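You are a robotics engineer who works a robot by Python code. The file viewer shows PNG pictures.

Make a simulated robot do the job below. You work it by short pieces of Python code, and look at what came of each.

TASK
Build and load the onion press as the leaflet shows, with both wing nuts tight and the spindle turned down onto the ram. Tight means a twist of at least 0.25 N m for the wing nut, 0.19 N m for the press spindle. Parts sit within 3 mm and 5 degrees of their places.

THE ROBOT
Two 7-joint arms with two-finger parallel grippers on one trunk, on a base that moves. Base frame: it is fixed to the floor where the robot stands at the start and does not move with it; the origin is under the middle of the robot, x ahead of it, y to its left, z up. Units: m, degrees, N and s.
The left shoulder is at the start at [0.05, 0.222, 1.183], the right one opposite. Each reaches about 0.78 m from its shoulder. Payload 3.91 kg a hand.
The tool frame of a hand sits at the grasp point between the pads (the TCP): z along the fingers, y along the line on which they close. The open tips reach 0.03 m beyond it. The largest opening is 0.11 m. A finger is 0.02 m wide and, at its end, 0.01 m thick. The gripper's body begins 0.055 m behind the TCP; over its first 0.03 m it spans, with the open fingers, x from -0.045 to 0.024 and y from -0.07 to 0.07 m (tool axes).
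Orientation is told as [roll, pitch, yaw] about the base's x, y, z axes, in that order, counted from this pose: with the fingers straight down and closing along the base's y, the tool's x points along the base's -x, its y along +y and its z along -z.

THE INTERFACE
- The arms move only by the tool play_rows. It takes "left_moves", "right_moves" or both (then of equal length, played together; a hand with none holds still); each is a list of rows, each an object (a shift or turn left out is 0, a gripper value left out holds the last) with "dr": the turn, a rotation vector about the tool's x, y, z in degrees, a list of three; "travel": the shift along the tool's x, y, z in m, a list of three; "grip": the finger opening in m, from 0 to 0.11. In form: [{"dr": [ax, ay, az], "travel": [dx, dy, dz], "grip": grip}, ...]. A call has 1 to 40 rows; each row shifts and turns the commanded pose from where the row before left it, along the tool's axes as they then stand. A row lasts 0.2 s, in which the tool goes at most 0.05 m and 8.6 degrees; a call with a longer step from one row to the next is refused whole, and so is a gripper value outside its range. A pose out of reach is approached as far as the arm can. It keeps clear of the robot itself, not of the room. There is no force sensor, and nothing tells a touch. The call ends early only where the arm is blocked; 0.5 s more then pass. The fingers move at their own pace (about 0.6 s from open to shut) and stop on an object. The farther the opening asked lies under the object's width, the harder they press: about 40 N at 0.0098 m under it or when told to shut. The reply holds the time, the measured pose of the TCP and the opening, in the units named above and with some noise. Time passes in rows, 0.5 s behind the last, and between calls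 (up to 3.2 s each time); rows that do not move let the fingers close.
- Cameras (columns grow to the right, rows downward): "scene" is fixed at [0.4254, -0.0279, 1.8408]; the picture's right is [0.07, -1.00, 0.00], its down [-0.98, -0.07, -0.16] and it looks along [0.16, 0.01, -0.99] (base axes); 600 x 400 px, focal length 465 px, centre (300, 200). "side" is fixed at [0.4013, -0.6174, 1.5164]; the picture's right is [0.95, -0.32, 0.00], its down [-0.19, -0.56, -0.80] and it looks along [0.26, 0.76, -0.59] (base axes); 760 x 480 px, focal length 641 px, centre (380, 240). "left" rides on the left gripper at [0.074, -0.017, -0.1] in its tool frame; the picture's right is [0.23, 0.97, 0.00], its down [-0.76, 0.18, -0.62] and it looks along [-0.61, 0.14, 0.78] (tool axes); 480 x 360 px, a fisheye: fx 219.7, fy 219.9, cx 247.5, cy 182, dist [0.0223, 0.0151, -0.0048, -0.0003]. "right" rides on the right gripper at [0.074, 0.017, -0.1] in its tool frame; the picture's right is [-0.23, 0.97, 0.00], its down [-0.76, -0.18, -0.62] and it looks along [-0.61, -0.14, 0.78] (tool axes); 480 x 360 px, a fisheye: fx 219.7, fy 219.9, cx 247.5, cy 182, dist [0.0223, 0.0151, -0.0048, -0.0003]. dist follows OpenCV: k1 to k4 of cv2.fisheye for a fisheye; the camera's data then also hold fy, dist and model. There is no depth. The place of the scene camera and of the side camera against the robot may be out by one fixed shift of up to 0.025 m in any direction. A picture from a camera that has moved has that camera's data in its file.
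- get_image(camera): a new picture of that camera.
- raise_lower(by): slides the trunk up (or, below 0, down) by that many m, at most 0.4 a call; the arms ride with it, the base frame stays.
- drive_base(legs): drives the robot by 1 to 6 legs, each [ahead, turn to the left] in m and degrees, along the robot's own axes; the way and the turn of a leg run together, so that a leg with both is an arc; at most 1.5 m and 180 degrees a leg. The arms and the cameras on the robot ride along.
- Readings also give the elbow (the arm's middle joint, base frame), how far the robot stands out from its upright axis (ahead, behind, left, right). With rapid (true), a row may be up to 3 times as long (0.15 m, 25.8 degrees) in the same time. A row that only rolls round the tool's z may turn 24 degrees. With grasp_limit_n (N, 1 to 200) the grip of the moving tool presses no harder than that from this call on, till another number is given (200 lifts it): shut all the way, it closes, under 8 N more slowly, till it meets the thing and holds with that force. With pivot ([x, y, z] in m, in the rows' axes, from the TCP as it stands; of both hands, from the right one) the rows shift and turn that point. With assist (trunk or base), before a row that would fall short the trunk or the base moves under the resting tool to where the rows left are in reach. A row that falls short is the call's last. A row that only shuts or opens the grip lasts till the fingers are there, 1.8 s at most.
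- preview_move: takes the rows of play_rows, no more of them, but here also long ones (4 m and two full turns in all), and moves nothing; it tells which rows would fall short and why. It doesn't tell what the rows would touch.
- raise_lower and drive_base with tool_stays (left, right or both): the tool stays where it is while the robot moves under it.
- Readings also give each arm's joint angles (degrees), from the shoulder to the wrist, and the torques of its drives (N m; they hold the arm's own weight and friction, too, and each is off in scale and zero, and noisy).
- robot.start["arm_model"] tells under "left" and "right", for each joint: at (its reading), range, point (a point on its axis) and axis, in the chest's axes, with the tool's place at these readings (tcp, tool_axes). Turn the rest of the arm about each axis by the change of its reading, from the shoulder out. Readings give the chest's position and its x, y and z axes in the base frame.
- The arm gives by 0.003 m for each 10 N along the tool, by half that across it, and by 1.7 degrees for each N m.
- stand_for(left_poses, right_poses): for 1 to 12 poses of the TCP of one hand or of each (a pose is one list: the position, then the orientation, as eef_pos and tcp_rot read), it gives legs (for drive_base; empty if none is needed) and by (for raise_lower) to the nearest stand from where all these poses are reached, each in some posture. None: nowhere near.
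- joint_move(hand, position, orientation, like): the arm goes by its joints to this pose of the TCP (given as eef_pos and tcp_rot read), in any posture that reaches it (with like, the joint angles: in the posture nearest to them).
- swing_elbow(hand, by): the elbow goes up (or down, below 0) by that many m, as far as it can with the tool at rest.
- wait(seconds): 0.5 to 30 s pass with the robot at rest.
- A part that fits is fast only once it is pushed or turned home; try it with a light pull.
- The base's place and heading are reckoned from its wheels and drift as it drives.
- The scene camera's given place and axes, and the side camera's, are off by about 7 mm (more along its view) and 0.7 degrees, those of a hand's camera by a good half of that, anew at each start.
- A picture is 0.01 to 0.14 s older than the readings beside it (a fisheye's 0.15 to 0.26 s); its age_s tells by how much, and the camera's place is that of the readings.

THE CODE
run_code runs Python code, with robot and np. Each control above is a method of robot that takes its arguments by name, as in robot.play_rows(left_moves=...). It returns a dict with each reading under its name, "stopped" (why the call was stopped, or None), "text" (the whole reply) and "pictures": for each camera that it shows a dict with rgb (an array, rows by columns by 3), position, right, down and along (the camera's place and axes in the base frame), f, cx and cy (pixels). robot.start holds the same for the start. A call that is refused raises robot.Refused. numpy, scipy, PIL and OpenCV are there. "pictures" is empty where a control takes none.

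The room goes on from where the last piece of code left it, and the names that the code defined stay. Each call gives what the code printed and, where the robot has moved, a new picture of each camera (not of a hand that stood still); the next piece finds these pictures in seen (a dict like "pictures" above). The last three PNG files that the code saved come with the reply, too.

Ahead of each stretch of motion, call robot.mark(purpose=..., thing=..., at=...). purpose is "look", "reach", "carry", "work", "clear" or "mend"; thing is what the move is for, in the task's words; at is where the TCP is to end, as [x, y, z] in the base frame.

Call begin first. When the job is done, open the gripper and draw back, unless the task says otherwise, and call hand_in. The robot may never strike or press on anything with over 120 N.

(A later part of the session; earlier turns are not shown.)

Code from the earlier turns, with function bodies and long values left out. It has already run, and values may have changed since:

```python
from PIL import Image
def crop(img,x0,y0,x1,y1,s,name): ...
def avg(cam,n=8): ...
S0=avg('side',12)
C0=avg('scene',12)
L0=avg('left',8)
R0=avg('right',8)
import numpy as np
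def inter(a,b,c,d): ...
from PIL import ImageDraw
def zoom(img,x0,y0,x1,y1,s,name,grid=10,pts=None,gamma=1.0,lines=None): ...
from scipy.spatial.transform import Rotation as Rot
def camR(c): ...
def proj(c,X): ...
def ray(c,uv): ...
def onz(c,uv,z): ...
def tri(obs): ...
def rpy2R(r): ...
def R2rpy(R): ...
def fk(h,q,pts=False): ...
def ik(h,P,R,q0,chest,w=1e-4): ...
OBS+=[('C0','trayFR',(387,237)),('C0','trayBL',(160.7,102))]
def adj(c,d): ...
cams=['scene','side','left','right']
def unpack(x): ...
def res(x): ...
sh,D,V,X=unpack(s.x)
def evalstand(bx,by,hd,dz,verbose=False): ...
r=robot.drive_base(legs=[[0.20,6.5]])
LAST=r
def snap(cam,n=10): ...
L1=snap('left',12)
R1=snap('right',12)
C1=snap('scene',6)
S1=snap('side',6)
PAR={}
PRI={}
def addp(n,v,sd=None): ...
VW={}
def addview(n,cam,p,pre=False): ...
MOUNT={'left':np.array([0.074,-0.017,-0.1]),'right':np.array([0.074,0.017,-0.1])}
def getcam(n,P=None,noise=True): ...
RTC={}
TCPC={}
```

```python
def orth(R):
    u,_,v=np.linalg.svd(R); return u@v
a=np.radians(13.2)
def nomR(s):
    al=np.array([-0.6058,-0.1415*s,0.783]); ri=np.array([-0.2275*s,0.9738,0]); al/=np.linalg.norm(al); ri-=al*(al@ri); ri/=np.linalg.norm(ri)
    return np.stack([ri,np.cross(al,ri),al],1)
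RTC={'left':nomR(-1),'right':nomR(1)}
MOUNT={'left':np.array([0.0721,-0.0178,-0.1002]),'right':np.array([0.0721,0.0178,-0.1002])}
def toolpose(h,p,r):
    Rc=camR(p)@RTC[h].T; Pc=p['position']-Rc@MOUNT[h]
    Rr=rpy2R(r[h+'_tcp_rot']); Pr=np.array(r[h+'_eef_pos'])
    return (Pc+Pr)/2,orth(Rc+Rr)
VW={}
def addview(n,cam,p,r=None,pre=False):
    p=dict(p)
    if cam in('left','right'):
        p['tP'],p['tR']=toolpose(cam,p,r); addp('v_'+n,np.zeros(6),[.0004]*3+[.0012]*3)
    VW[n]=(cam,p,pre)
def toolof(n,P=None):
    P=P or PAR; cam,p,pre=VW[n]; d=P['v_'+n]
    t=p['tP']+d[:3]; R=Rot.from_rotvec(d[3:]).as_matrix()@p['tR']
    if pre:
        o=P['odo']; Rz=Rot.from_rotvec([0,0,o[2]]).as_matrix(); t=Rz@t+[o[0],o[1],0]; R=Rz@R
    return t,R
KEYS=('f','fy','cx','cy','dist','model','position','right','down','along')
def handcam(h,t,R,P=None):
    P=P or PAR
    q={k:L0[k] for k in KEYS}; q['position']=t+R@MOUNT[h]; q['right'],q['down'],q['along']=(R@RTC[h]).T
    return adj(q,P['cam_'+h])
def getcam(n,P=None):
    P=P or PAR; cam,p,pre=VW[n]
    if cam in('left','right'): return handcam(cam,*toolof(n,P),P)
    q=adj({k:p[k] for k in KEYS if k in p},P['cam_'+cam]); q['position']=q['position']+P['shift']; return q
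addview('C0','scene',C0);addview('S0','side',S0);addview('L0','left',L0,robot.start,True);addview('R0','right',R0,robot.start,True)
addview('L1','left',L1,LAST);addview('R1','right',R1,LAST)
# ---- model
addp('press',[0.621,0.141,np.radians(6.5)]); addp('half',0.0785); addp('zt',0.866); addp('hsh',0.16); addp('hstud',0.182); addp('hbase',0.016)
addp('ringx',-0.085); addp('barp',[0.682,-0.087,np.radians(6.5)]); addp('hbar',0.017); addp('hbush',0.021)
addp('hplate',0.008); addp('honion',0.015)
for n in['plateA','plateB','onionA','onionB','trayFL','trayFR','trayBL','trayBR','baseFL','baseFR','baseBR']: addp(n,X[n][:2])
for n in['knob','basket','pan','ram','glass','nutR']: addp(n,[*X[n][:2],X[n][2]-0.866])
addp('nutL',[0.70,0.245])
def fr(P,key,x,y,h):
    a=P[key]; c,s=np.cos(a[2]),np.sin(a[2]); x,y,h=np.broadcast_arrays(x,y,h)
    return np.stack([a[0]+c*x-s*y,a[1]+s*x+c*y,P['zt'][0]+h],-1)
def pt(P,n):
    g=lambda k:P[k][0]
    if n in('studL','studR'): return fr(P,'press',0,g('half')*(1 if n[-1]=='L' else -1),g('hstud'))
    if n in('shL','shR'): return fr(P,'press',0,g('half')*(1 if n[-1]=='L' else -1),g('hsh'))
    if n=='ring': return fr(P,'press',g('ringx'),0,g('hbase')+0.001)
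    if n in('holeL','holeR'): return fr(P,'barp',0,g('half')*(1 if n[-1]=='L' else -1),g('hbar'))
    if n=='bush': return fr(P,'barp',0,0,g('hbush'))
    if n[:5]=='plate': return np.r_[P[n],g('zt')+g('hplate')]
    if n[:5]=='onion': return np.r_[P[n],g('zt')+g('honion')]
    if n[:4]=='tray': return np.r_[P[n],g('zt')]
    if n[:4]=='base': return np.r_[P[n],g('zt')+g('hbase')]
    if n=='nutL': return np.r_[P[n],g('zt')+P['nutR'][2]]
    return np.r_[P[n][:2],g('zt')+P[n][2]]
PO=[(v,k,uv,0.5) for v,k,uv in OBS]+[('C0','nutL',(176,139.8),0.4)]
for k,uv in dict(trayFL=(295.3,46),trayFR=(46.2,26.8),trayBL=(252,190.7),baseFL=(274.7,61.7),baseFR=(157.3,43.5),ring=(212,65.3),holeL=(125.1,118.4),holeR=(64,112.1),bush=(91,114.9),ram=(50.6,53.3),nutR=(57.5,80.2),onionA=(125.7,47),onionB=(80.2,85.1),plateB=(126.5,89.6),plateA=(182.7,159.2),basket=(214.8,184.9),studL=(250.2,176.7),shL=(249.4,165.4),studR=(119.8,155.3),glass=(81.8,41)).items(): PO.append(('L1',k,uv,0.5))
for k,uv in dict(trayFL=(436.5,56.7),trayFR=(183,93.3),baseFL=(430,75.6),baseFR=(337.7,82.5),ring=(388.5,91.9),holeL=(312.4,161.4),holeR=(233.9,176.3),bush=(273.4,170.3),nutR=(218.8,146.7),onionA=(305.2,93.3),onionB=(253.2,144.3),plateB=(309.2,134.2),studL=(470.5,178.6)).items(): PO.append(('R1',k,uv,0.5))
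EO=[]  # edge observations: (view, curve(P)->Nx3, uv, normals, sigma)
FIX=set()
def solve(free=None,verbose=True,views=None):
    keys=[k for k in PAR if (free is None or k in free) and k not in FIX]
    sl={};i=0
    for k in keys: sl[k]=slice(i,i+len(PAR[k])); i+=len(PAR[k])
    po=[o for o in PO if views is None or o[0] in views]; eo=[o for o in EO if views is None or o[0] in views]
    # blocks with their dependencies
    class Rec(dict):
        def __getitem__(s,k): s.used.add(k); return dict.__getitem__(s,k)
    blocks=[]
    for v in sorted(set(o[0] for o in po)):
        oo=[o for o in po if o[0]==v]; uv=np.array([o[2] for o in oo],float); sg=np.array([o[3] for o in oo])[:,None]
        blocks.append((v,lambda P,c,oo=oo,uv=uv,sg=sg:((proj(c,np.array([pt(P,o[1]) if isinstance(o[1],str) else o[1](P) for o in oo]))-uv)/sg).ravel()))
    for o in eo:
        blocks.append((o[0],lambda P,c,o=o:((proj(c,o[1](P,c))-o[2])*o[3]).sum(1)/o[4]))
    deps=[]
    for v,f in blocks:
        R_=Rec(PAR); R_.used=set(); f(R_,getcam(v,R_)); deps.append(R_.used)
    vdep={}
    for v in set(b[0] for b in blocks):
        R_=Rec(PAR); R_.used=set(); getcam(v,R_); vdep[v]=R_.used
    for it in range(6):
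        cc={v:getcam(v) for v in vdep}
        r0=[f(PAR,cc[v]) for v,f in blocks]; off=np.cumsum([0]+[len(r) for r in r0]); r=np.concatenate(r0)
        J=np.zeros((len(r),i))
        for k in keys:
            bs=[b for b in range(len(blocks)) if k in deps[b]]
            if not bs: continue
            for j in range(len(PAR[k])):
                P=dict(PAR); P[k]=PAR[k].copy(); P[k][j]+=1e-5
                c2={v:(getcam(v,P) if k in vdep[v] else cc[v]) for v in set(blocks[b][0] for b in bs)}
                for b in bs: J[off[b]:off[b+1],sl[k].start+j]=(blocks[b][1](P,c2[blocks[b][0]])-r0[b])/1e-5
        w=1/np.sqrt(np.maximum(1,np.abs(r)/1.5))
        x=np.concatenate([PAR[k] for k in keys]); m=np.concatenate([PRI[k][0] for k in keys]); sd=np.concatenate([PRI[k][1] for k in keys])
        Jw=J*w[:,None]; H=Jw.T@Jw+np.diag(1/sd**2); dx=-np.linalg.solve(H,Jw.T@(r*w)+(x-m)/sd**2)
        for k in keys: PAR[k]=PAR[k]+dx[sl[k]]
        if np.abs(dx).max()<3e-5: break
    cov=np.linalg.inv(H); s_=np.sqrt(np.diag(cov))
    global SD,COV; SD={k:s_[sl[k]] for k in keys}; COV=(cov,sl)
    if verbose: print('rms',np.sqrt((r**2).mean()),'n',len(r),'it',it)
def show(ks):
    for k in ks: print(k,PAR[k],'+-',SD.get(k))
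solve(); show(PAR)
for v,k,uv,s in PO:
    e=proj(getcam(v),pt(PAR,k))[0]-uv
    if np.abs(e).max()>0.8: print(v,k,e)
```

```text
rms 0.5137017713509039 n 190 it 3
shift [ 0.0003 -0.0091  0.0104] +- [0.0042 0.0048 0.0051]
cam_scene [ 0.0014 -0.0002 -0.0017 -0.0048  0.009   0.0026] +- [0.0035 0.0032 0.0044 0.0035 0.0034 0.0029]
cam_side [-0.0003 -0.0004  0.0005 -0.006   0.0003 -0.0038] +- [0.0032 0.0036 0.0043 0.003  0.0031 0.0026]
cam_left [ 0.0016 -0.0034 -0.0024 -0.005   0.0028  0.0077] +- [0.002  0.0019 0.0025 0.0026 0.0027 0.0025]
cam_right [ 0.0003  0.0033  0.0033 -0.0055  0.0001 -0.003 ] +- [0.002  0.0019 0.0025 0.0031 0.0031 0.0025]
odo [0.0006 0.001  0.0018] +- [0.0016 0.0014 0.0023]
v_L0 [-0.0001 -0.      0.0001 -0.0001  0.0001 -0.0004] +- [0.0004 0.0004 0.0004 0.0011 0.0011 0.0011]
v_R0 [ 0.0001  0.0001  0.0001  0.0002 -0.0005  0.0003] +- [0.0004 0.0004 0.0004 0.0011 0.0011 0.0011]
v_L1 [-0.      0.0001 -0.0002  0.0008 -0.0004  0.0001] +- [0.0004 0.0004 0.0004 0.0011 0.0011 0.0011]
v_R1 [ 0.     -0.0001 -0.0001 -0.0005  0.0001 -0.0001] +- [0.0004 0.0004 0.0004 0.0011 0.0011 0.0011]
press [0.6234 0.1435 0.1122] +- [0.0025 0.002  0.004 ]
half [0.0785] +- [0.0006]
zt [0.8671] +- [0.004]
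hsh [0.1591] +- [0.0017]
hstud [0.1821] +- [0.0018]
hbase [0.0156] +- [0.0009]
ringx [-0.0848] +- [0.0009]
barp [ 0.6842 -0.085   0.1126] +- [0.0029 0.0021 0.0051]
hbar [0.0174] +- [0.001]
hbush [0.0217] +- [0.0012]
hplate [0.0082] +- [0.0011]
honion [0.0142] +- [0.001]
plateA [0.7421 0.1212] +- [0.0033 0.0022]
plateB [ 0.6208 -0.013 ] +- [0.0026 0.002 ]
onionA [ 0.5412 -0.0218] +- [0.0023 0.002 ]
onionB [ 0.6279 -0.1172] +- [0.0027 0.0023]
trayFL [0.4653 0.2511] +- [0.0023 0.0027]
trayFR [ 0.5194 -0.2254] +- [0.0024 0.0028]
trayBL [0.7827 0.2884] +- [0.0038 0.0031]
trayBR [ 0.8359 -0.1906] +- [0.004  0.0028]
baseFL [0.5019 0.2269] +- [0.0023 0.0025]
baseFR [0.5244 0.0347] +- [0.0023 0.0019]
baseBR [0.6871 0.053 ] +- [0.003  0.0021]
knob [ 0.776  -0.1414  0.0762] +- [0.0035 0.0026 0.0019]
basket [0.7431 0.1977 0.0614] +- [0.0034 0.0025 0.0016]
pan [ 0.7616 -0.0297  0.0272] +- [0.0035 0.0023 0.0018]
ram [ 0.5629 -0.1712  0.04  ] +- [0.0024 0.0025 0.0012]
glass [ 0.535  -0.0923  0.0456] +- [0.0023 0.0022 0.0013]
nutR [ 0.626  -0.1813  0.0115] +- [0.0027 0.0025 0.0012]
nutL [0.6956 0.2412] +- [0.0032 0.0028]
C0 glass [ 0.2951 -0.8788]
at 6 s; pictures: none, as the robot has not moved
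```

```python
def tips(op,z=0.03):
    return np.array([[x,s*(op/2+t),z] for s in(-1,1) for x,t in((0.01,0),(-0.01,0),(0.01,0.01),(-0.01,0.01))])
I3=np.eye(3);Z3=np.zeros(3)
def stack(ims,name,vert=False):
    if vert:
        W=max(i.width for i in ims);H=sum(i.height for i in ims); o=Image.new('RGB',(W,H)); y=0
        for i in ims: o.paste(i,(0,y)); y+=i.height
    else:
        W=sum(i.width for i in ims);H=max(i.height for i in ims); o=Image.new('RGB',(W,H)); x=0
        for i in ims: o.paste(i,(x,0)); x+=i.width
    if name: o.save(name)
    return o
pr=proj(handcam('right',Z3,I3),tips(0.11)); pl=proj(handcam('left',Z3,I3),tips(0.11)); print(pr,pl)
stack([zoom(R1,100,135,195,235,8,None,pts=pr,gamma=0.5),zoom(R1,320,100,415,200,8,None,pts=pr,gamma=0.5)],'a.png')
stack([zoom(L0,95,112,190,212,8,None,pts=pl,gamma=0.5),zoom(L1,305,145,400,245,8,None,pts=pl,gamma=0.5)],'b.png')
t,R=toolof('L0'); ps=proj(getcam('S0'),t+tips(0.11)@R.T); pc=proj(getcam('C0'),t+tips(0.11)@R.T)
t1,R1_=toolof('L1'); pc1=proj(getcam('C0'),t1+tips(0.11)@R1_.T)
stack([zoom(S0,140,110,200,190,9,None,pts=ps,gamma=0.6),zoom(C0,185,280,230,325,10,None,pts=pc,gamma=0.7),zoom(C1,165,160,210,205,10,None,pts=pc1,gamma=0.7)],'c.png')
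```

```text
[[166.3208 146.4026]
 [177.199  168.8977]
 [154.5328 149.6175]
 [165.8117 171.4507]
 [325.8778 112.9669]
 [327.1319 139.7856]
 [340.3055 110.8456]
 [340.6338 137.5704]] [[167.9799 125.7736]
 [167.1699 151.1038]
 [153.9722 123.66  ]
 [154.0709 148.9314]
 [323.0718 156.4521]
 [312.6655 177.7974]
 [334.6732 159.2933]
 [323.8422 180.0436]]
at 6 s; pictures: a.png, b.png, c.png
```

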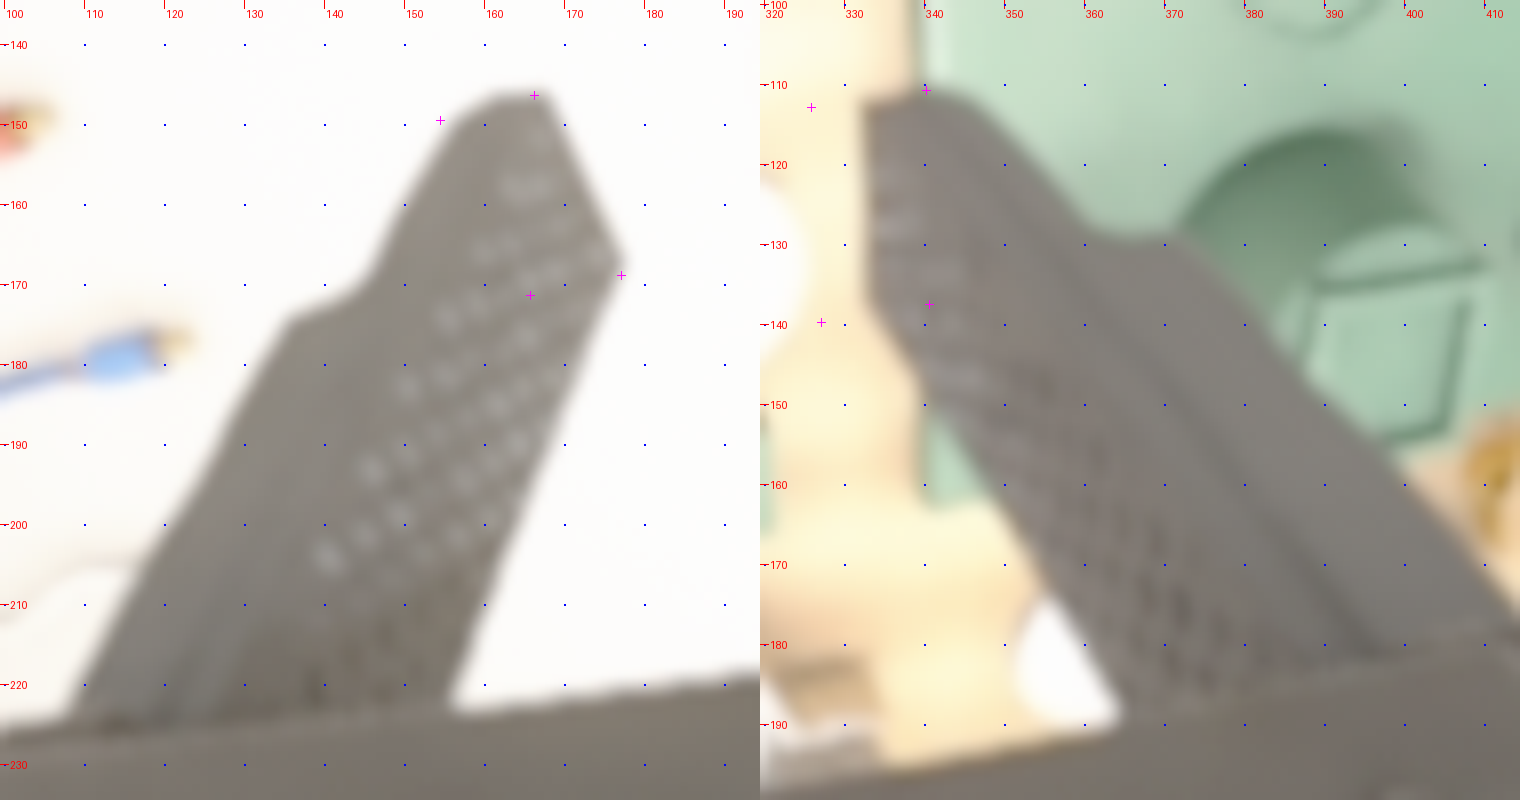

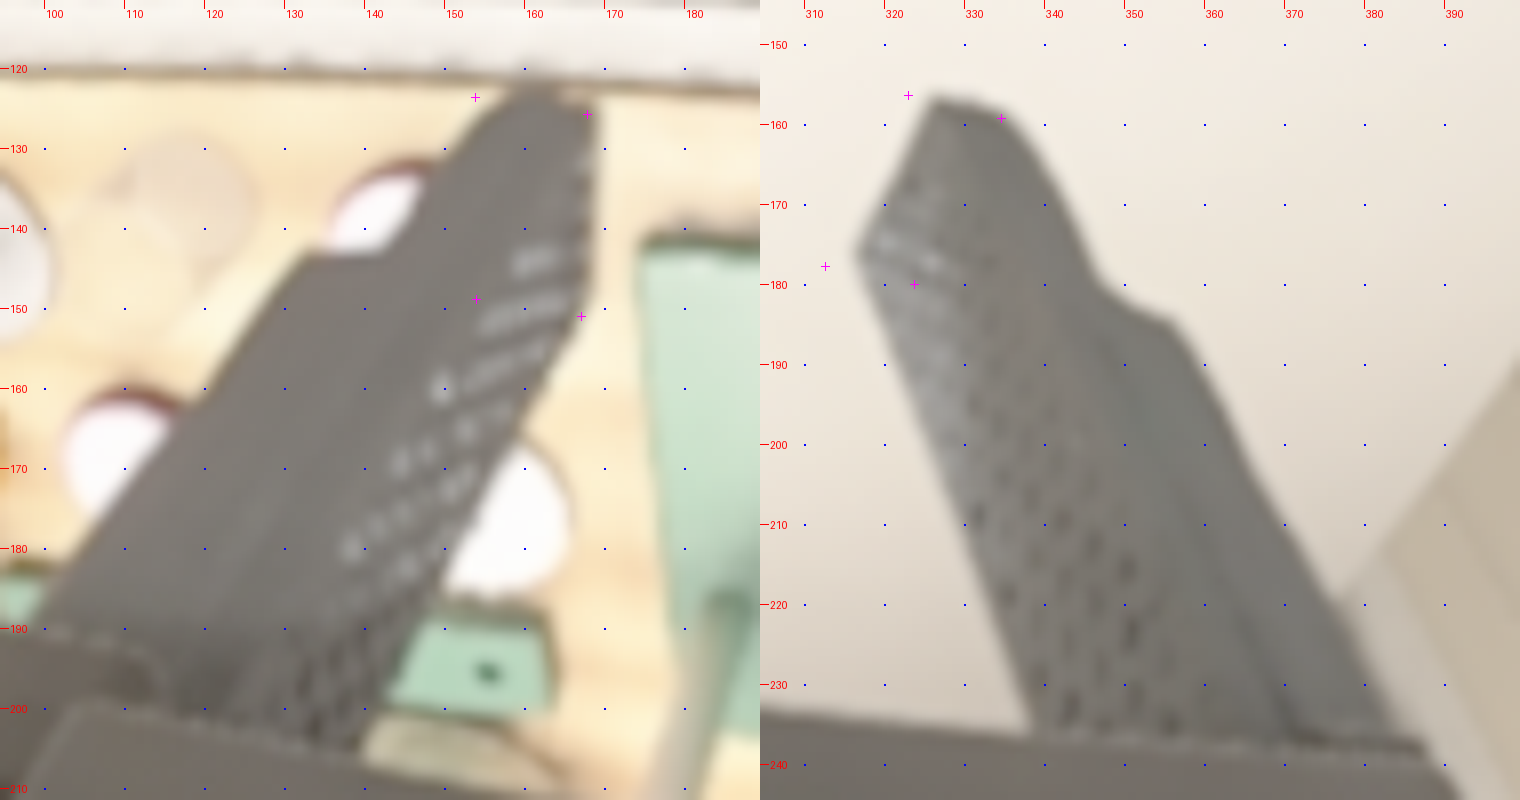

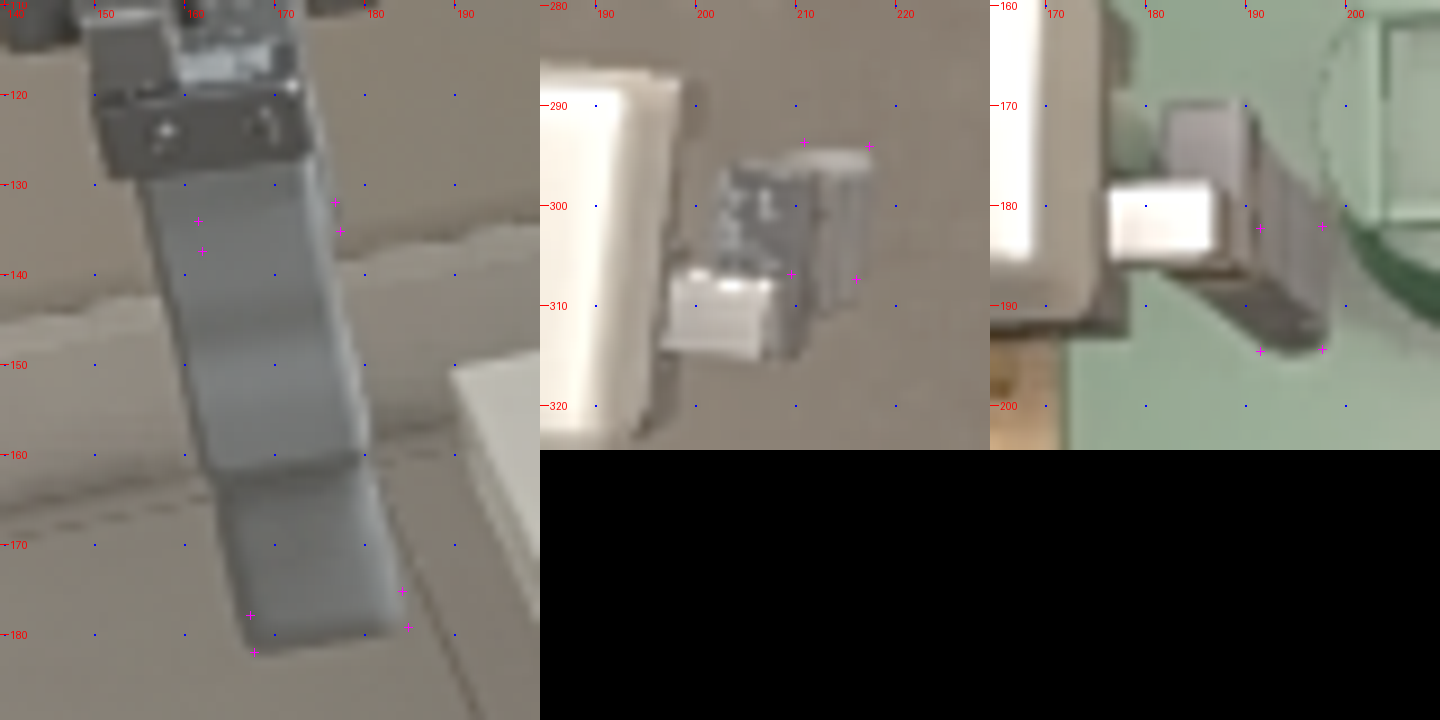

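```python
addp('fing',[0.0095,0.055,0.03],[0.0005,0.0003,0.0005])
def fpt(v,sx,sy):
    def f(P):
        t,R=toolof(v,P); return t+R@(P['fing']*[sx,sy,1])
    return f
for v,uvs in(('R1',[(168,145.7),(177.9,167.3),(332,111.7),(332.7,137.3)]),('L1',[(169.3,124.3),(168.3,149.3),(325.7,156.2),(316.2,176.3)])):
    for (sx,sy),uv in zip([(1,-1),(-1,-1),(1,1),(-1,1)],uvs): PO.append((v,fpt(v,sx,sy),uv,0.4))
def wpt(v,p):
    def f(P):
        t,R=toolof(v,P); return t+R@np.array(p)
    return f
PO.append(('S0',wpt('L0',[0,-0.063,0.03]),(175.8,180.9),0.8))
PO.append(('C0',wpt('L1',[0,-0.064,0.03]),(198,188.3),0.8))
solve(); show([k for k in PAR if k[:2]!='v_'])
for v,k,uv,s in PO:
    e=proj(getcam(v),pt(PAR,k) if isinstance(k,str) else k(PAR))[0]-uv
    if np.abs(e).max()>0.8 or not isinstance(k,str): print(v,k if isinstance(k,str) else '',e)
```

```text
rms 0.5471892276518866 n 210 it 3
shift [ 0.0012 -0.0087  0.0117] +- [0.0036 0.0039 0.0041]
cam_scene [ 0.0007  0.0003 -0.0005 -0.004   0.0114  0.0025] +- [0.0033 0.0031 0.0039 0.0033 0.003  0.0022]
cam_side [ 0.0004 -0.0008 -0.0011 -0.0084  0.0008 -0.0034] +- [0.0031 0.0033 0.004  0.0027 0.0028 0.0021]
cam_left [-0.0002 -0.0023 -0.0015 -0.0039  0.0033  0.0079] +- [0.0004 0.0005 0.0008 0.0023 0.0023 0.0016]
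cam_right [-0.003   0.0041  0.0062 -0.0058  0.005  -0.002 ] +- [0.0004 0.0005 0.0008 0.0026 0.0024 0.0016]
odo [0.001  0.0004 0.0027] +- [0.0009 0.0014 0.0022]
press [0.625  0.1423 0.1128] +- [0.0008 0.0006 0.0034]
half [0.0784] +- [0.0003]
zt [0.8667] +- [0.0019]
hsh [0.1595] +- [0.0013]
hstud [0.1824] +- [0.0013]
hbase [0.0156] +- [0.0009]
ringx [-0.0848] +- [0.0007]
barp [ 0.686  -0.0862  0.1131] +- [0.0012 0.0008 0.0047]
hbar [0.0172] +- [0.001]
hbush [0.0215] +- [0.0011]
hplate [0.0081] +- [0.0011]
honion [0.0142] +- [0.001]
plateA [0.7439 0.1199] +- [0.0015 0.001 ]
plateB [ 0.6225 -0.0143] +- [0.0011 0.0008]
onionA [ 0.5428 -0.0232] +- [0.0009 0.0007]
onionB [ 0.6295 -0.1185] +- [0.0011 0.0009]
trayFL [0.4668 0.2498] +- [0.0009 0.0011]
trayFR [ 0.5212 -0.2266] +- [0.001  0.0013]
trayBL [0.7843 0.2871] +- [0.002  0.0016]
trayBR [ 0.838  -0.1922] +- [0.0021 0.0014]
baseFL [0.5035 0.2256] +- [0.0008 0.0009]
baseFR [0.526  0.0334] +- [0.0008 0.0007]
baseBR [0.6888 0.0517] +- [0.0013 0.001 ]
knob [ 0.7779 -0.1427  0.0763] +- [0.0017 0.0013 0.0018]
basket [0.7449 0.1966 0.0612] +- [0.0016 0.0011 0.0015]
pan [ 0.7635 -0.031   0.0271] +- [0.0017 0.0013 0.0018]
ram [ 0.5645 -0.1724  0.0401] +- [0.001  0.001  0.0011]
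glass [ 0.5365 -0.0934  0.0458] +- [0.0009 0.0009 0.0012]
nutR [ 0.6277 -0.1825  0.0114] +- [0.0012 0.0011 0.0011]
nutL [0.6973 0.24  ] +- [0.0016 0.0014]
fing [0.0094 0.0554 0.0297] +- [0.0001 0.0003 0.0005]
C0 glass [ 0.2916 -0.8542]
R1 baseFR [1.0223 0.3661]
R1  [-0.1594 -0.1358]
R1  [0.308  0.0364]
R1  [-0.2047 -0.0077]
R1  [-0.118   0.1258]
L1  [-0.079   0.4782]
L1  [ 0.0168 -0.3179]
L1  [ 0.2191 -0.1472]
L1  [-0.2643  0.02  ]
S0  [-0.3688 -0.7796]
C0  [-1.3089  0.7223]
at 6 s; pictures: none, as the robot has not moved
```

```python
def circ(c,r,a0=0,a1=360,n=72):
    t=np.radians(np.linspace(a0,a1,n)); return np.array(c)+np.stack([r*np.cos(t),r*np.sin(t),0*t],1)
cs=getcam('S0'); zt=PAR['zt'][0]
def C_(n,dz=0): return pt(PAR,n)+[0,0,dz]
def H_(n,h): p=pt(PAR,n).copy(); p[2]=PAR['zt'][0]+h; return p
def ov(v,curves,box,s,name=None,gamma=1,grid=10,pts=None):
    c=getcam(v); return zoom(VW[v][1],*box,s,name,lines=[proj(c,k) for k in curves],gamma=gamma,grid=grid,pts=None if pts is None else proj(c,pts))
cur=[circ(C_('plateA'),0.029),circ(C_('plateB'),0.029),circ(H_('plateB',0.002),0.029,180,330),circ(C_('onionA'),0.026),circ(C_('onionB'),0.026),circ(H_('onionB',0),0.027,180,330),
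 circ(C_('basket'),0.033),circ(C_('basket'),0.031),circ(H_('basket',0),0.033,180,330),circ(C_('pan'),0.049),circ(H_('pan',0.005),0.049,180,330),circ(H_('ram',0.005),0.03),circ(C_('ram'),0.01),
 circ(C_('glass'),0.021),circ(H_('glass',0),0.02),circ(C_('ring'),0.022)]
ov('S0',cur,(390,190,465,282),14,'a.png')
ov('S0',cur,(310,310,450,462),9,'b.png')
ov('S0',cur,(440,270,570,395),10,'c.png')
```

```text
at 6 s; pictures: a.png, b.png, c.png
```

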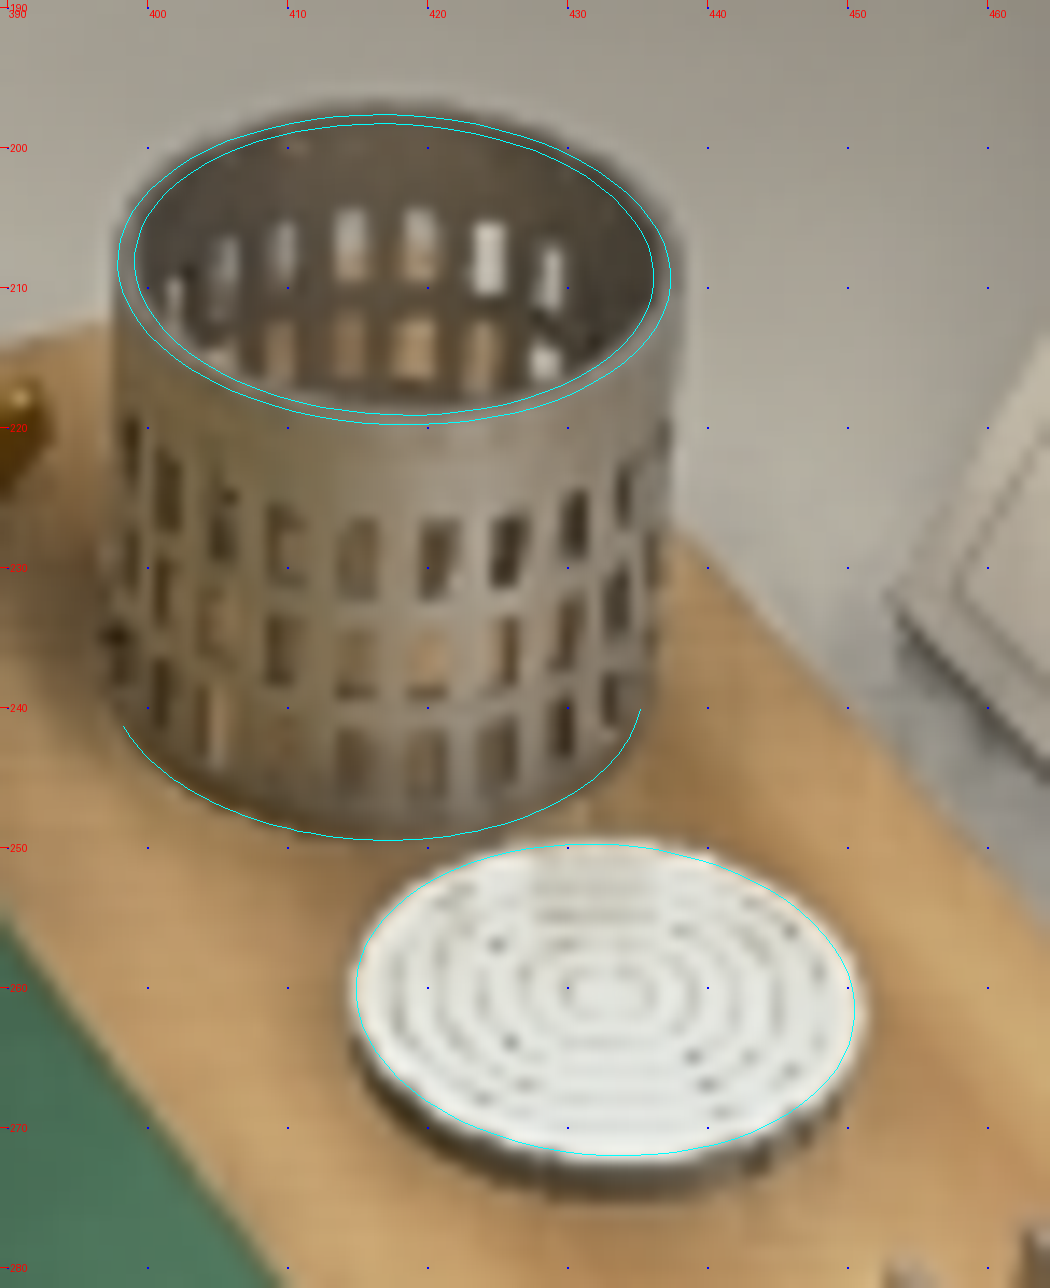

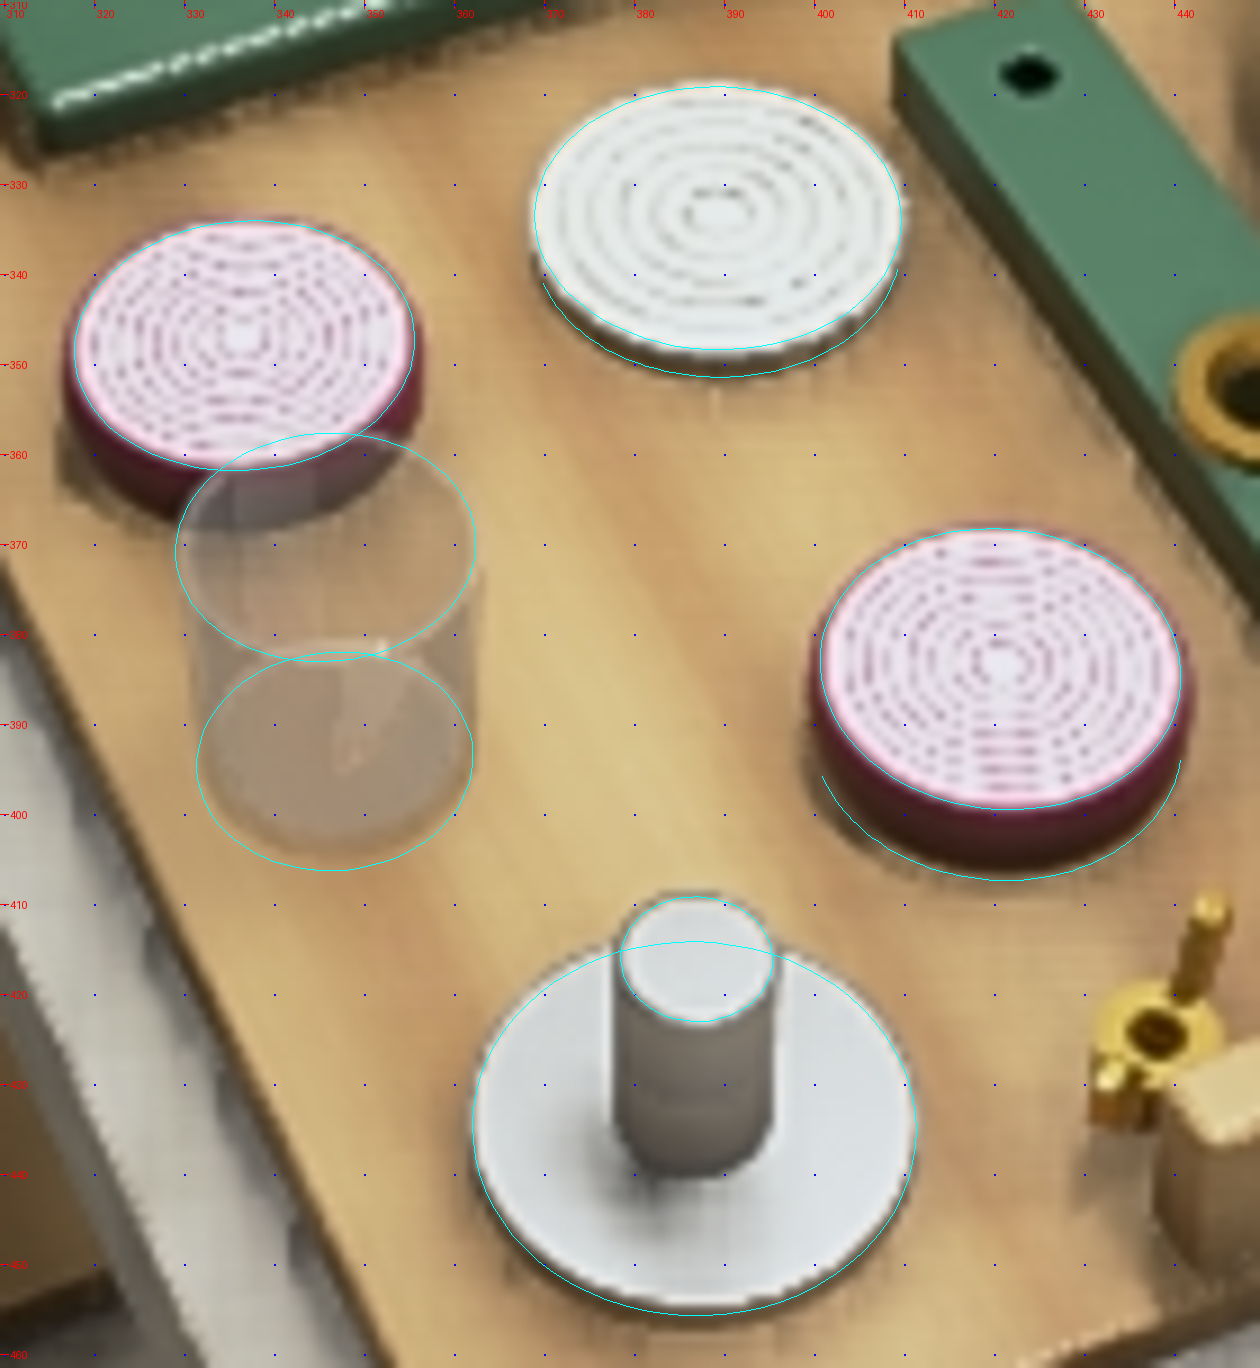

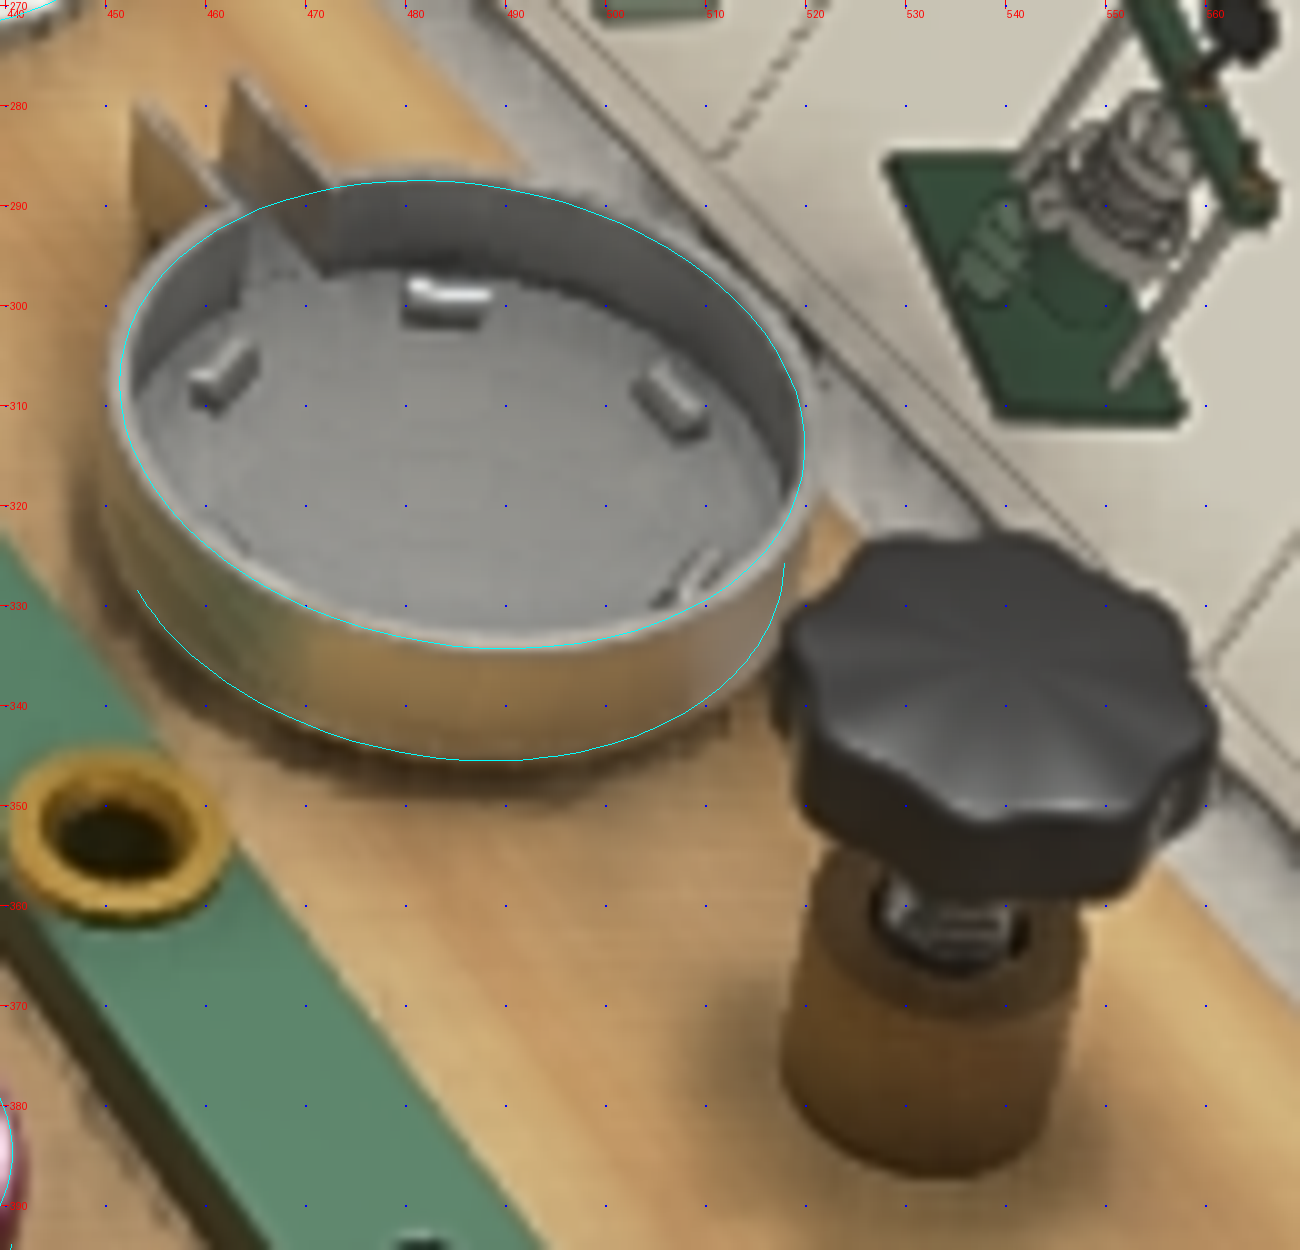

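```python
CMD={}
for h,v in(('left','L1'),('right','R1')):
    t,R=toolof(v); CMD[h]=[t.copy(),R.copy()]; print(h,t,R2rpy(R))
YAW={h:float(R2rpy(CMD[h][1])[2]) for h in CMD}   # unwrapped commanded yaw
LOG=[]
def plan(h,wps,blend=0.03,acc=0.018,start=None):
    """wps: (pos, yaw, vmax per row[, roll, pitch]) -> list of (pos, rpy) per row"""
    if start is None:
        e=R2rpy(CMD[h][1]); start=np.r_[CMD[h][0],e[0],e[1],YAW[h]]
    K=0.047/8.2; W=np.array([1,1,1,K,K,K])
    Q=[start]+[np.r_[w[0],(w[3] if len(w)>3 else 0),(w[4] if len(w)>4 else 0),w[1]] for w in wps]; Vm=[w[2] for w in wps]
    L=lambda d:np.maximum(np.linalg.norm(d[...,:3],axis=-1),np.linalg.norm(d[...,3:],axis=-1)*K)
    pts=[Q[0]];vm=[Vm[0]]; cur=Q[0]
    for i in range(1,len(Q)):
        if i<len(Q)-1:
            a,b=Q[i-1]-Q[i],Q[i+1]-Q[i]; bl=blend[i-1] if np.iterable(blend) else blend
            A=Q[i]+a*min(0.5,bl/max(L(a),1e-9)); B=Q[i]+b*min(0.5,bl/max(L(b),1e-9))
        else: A=Q[i];B=None
        for s in np.linspace(0,1,80)[1:]: pts.append(cur+(A-cur)*s); vm.append(Vm[i-1])
        if B is not None:
            for s in np.linspace(0,1,40)[1:]: pts.append((1-s)**2*A+2*s*(1-s)*Q[i]+s*s*B); vm.append(Vm[i-1]*(1-s)+Vm[i]*s)
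            cur=B
    pts=np.array(pts);vm=np.array(vm,float); ds=L(np.diff(pts,axis=0))+1e-9
    v=vm.copy(); v[0]=v[-1]=0.0005
    for i in range(1,len(v)): v[i]=min(v[i],np.sqrt(v[i-1]**2+2*acc*ds[i-1]))
    for i in range(len(v)-2,-1,-1): v[i]=min(v[i],np.sqrt(v[i+1]**2+2*acc*ds[i]))
    T=np.r_[0,np.cumsum(2*ds/(v[1:]+v[:-1]))]; n=max(1,int(np.ceil(T[-1])))
    ts=np.linspace(0,T[-1],n+1)[1:]
    return np.stack([np.interp(ts,T,pts[:,j]) for j in range(6)],1)
def torows(h,traj,grip=None):
    P,R=CMD[h]; rows=[]
    for i,q in enumerate(traj):
        R2=rpy2R(q[3:]); dr=Rot.from_matrix(R.T@R2).as_rotvec(degrees=True); dr[np.abs(dr)<1e-7]=0
        row={'travel':[float(x) for x in R.T@(q[:3]-P)],'dr':[float(x) for x in dr]}
        if grip is not None:
            g=grip.get(i) if isinstance(grip,dict) else (grip if i==0 else None)
            if g is not None: row['grip']=float(g)
        rows.append(row); P,R=q[:3],R2
    return rows
def rep(r,hs):
    for h in hs:
        P=np.array(r[h+'_eef_pos']); 
        print(h,'t',r['time_s'],'pos',P,'err',(P-CMD[h][0])*1000,'rot',r[h+'_tcp_rot'],'cmdyaw',round(YAW[h],1),'open',r[h+'_opening'],'\n   q',r[h+'_joint angles'],'tau',r[h+'_joint torques'])
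    if r['stopped']: print('STOPPED',r['stopped'])
def play(tr,grip={},preview=False,quiet=False,**kw):
    global LAST
    n=max(len(t) for t in tr.values()); args={}
    for h,t in tr.items():
        t=np.vstack([t]+[t[-1:]]*(n-len(t))); args[h+'_moves']=torows(h,t,grip.get(h))
    if preview: print(n,'rows:',robot.preview_move(**args)['text']); return
    r=robot.play_rows(**args,**kw); LAST=r
    for h,t in tr.items():
        CMD[h]=[t[-1][:3].copy(),rpy2R(t[-1][3:])]; YAW[h]=float(t[-1][5])
    LOG.append((r,{h:(CMD[h][0].copy(),CMD[h][1].copy()) for h in CMD}))
    if not quiet or r['stopped']: rep(r,tr.keys())
    return r
def here(h,n=1):
    e=R2rpy(CMD[h][1]); return np.tile(np.r_[CMD[h][0],e[0],e[1],YAW[h]],(n,1))
def look(n,cam,k=10):
    p=snap(cam,k); addview(n,cam,p,LAST); return p
TH=np.degrees(PAR['press'][2])
G=pt(PAR,'glass')
tr={'right':plan('right',[([G[0],G[1],0.975],TH,0.04)]),'left':plan('left',[([0.66,0.33,1.10],-50,0.045)])}
play(tr,preview=True)
tg=[fr(PAR,'press',0,0,0.075),pt(PAR,'ring'),pt(PAR,'studL'),pt(PAR,'studR'),pt(PAR,'basket'),pt(PAR,'plateA'),pt(PAR,'nutL')]
ims=[]
for p,y in(([0.66,0.33,1.10],-50),([0.66,0.33,1.12],-75),([0.68,0.32,1.12],-20),([0.70,0.32,1.12],6)):
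    uv=proj(handcam('left',np.array(p),rpy2R([0,0,y])),tg); im=zoom(L1,0,0,480,360,1,None,grid=0,pts=uv); d=ImageDraw.Draw(im)
    for i,u in enumerate(uv): d.text(tuple(u+3),str(i),fill=(255,0,0))
    ims.append(im)
stack([stack(ims[:2],None),stack(ims[2:],None)],'a.png',True)
```

```text
left [0.5445 0.1926 1.1504] [ 0.0367 -0.1822  6.0756]
right [ 0.5031 -0.1127  1.1321] [-0.0647 -0.0147  6.0153]
10 rows: left hand would fall short: row 7, 8, 9, 10 (row 7: joint 6, 7 at its end (1 is at the shoulder); short by 0.007 m and 4.0 degrees; another posture of the arm reaches the last pose; with assist the robot looks for a place from which the rows are in reach)
at 6 s; pictures: scene, side, a.png
```

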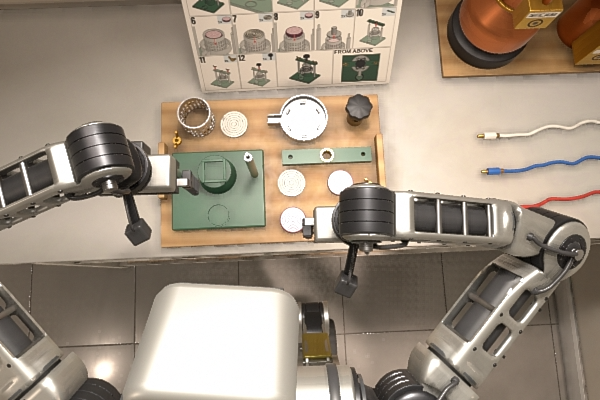

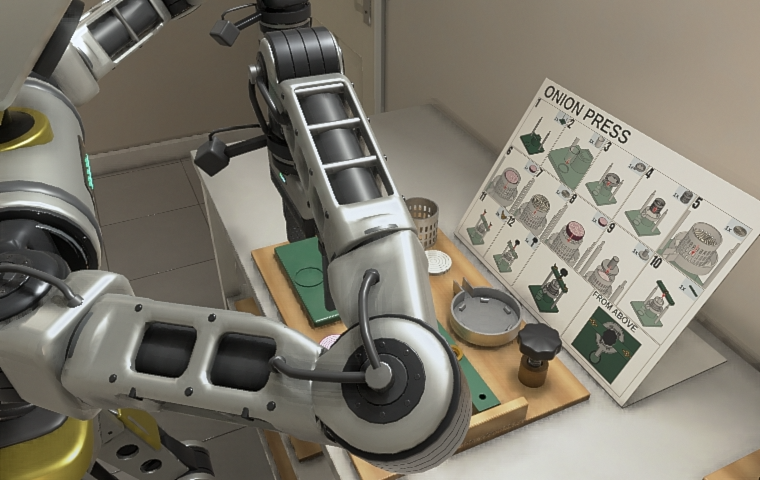

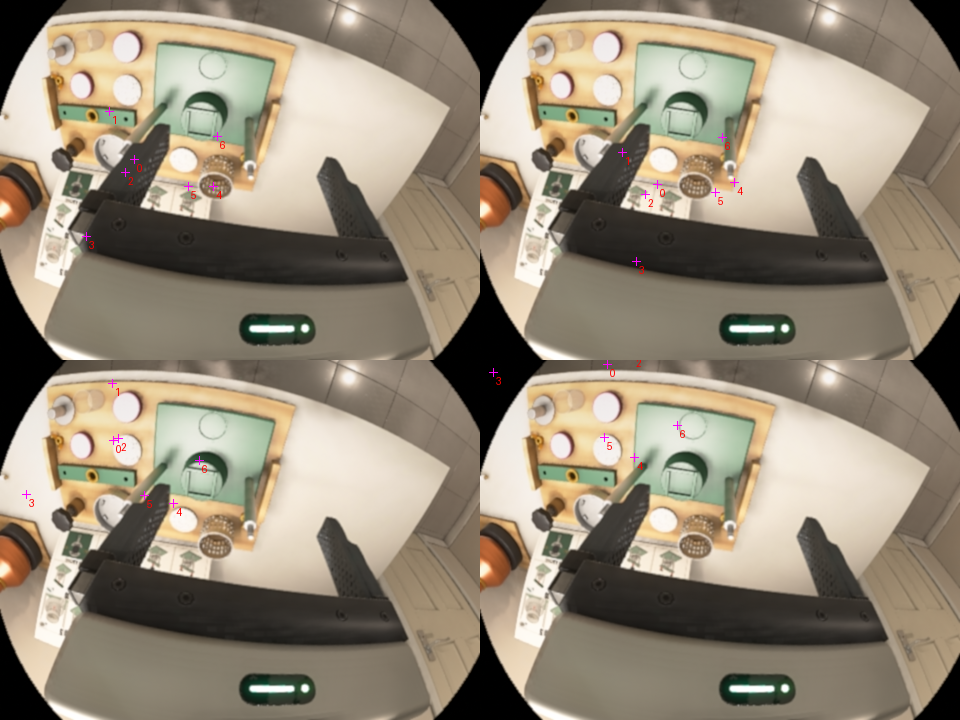

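```python
tr={'right':plan('right',[([G[0],G[1],0.975],TH,0.04)]),'left':plan('left',[([0.635,0.345,1.10],0,0.045)])}
play(tr,preview=True)
robot.mark(purpose='reach',thing='glass',at=[float(G[0]),float(G[1]),0.922])
r=play(tr,{'right':0.07})
look('R2','right');look('L2','left')
cur=[circ(C_('glass'),0.021),circ(H_('glass',0.002),0.02),circ(C_('onionA'),0.026),circ(C_('onionB'),0.026),circ(C_('plateB'),0.0297),circ(C_('ram'),0.01),circ(H_('ram',0.006),0.03)]
ov('R2',cur,(100,20,440,230),4,'a.png')
ov('L2',[circ(C_('ring'),0.022),circ(C_('basket'),0.0345),circ(C_('plateA'),0.0297)],(20,0,300,220),5,'b.png',pts=[pt(PAR,k) for k in('studL','studR','shL','shR','nutL','holeL','trayFL','trayBL','baseFL','baseBR')])
```

```text
7 rows: every row is in reach
right t 7.8 pos [ 0.5351 -0.0935  0.9747] err [-1.4473 -0.0801 -0.3   ] rot [-0.1, 0.1, 6.6] cmdyaw 6.5 open 0.0702 
   q [81.2, 45.4, -85.6, 126.1, -95.9, 92.3, -100.2] tau [11.28, 1.2, 5.54, 0.74, 0.18, -0.06, 0.04]
left t 7.8 pos [0.6352 0.3449 1.0983] err [ 0.2 -0.1 -1.7] rot [-0.3, 0.3, -0.2] cmdyaw 0.0 open 0.1098 
   q [100.6, 51.1, -86.6, 87.7, -83.3, 102.0, -148.6] tau [8.25, -1.39, 6.54, -1.05, 0.05, -0.02, 0.04]
at 8 s; pictures: scene, right, left, side, a.png, b.png
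```

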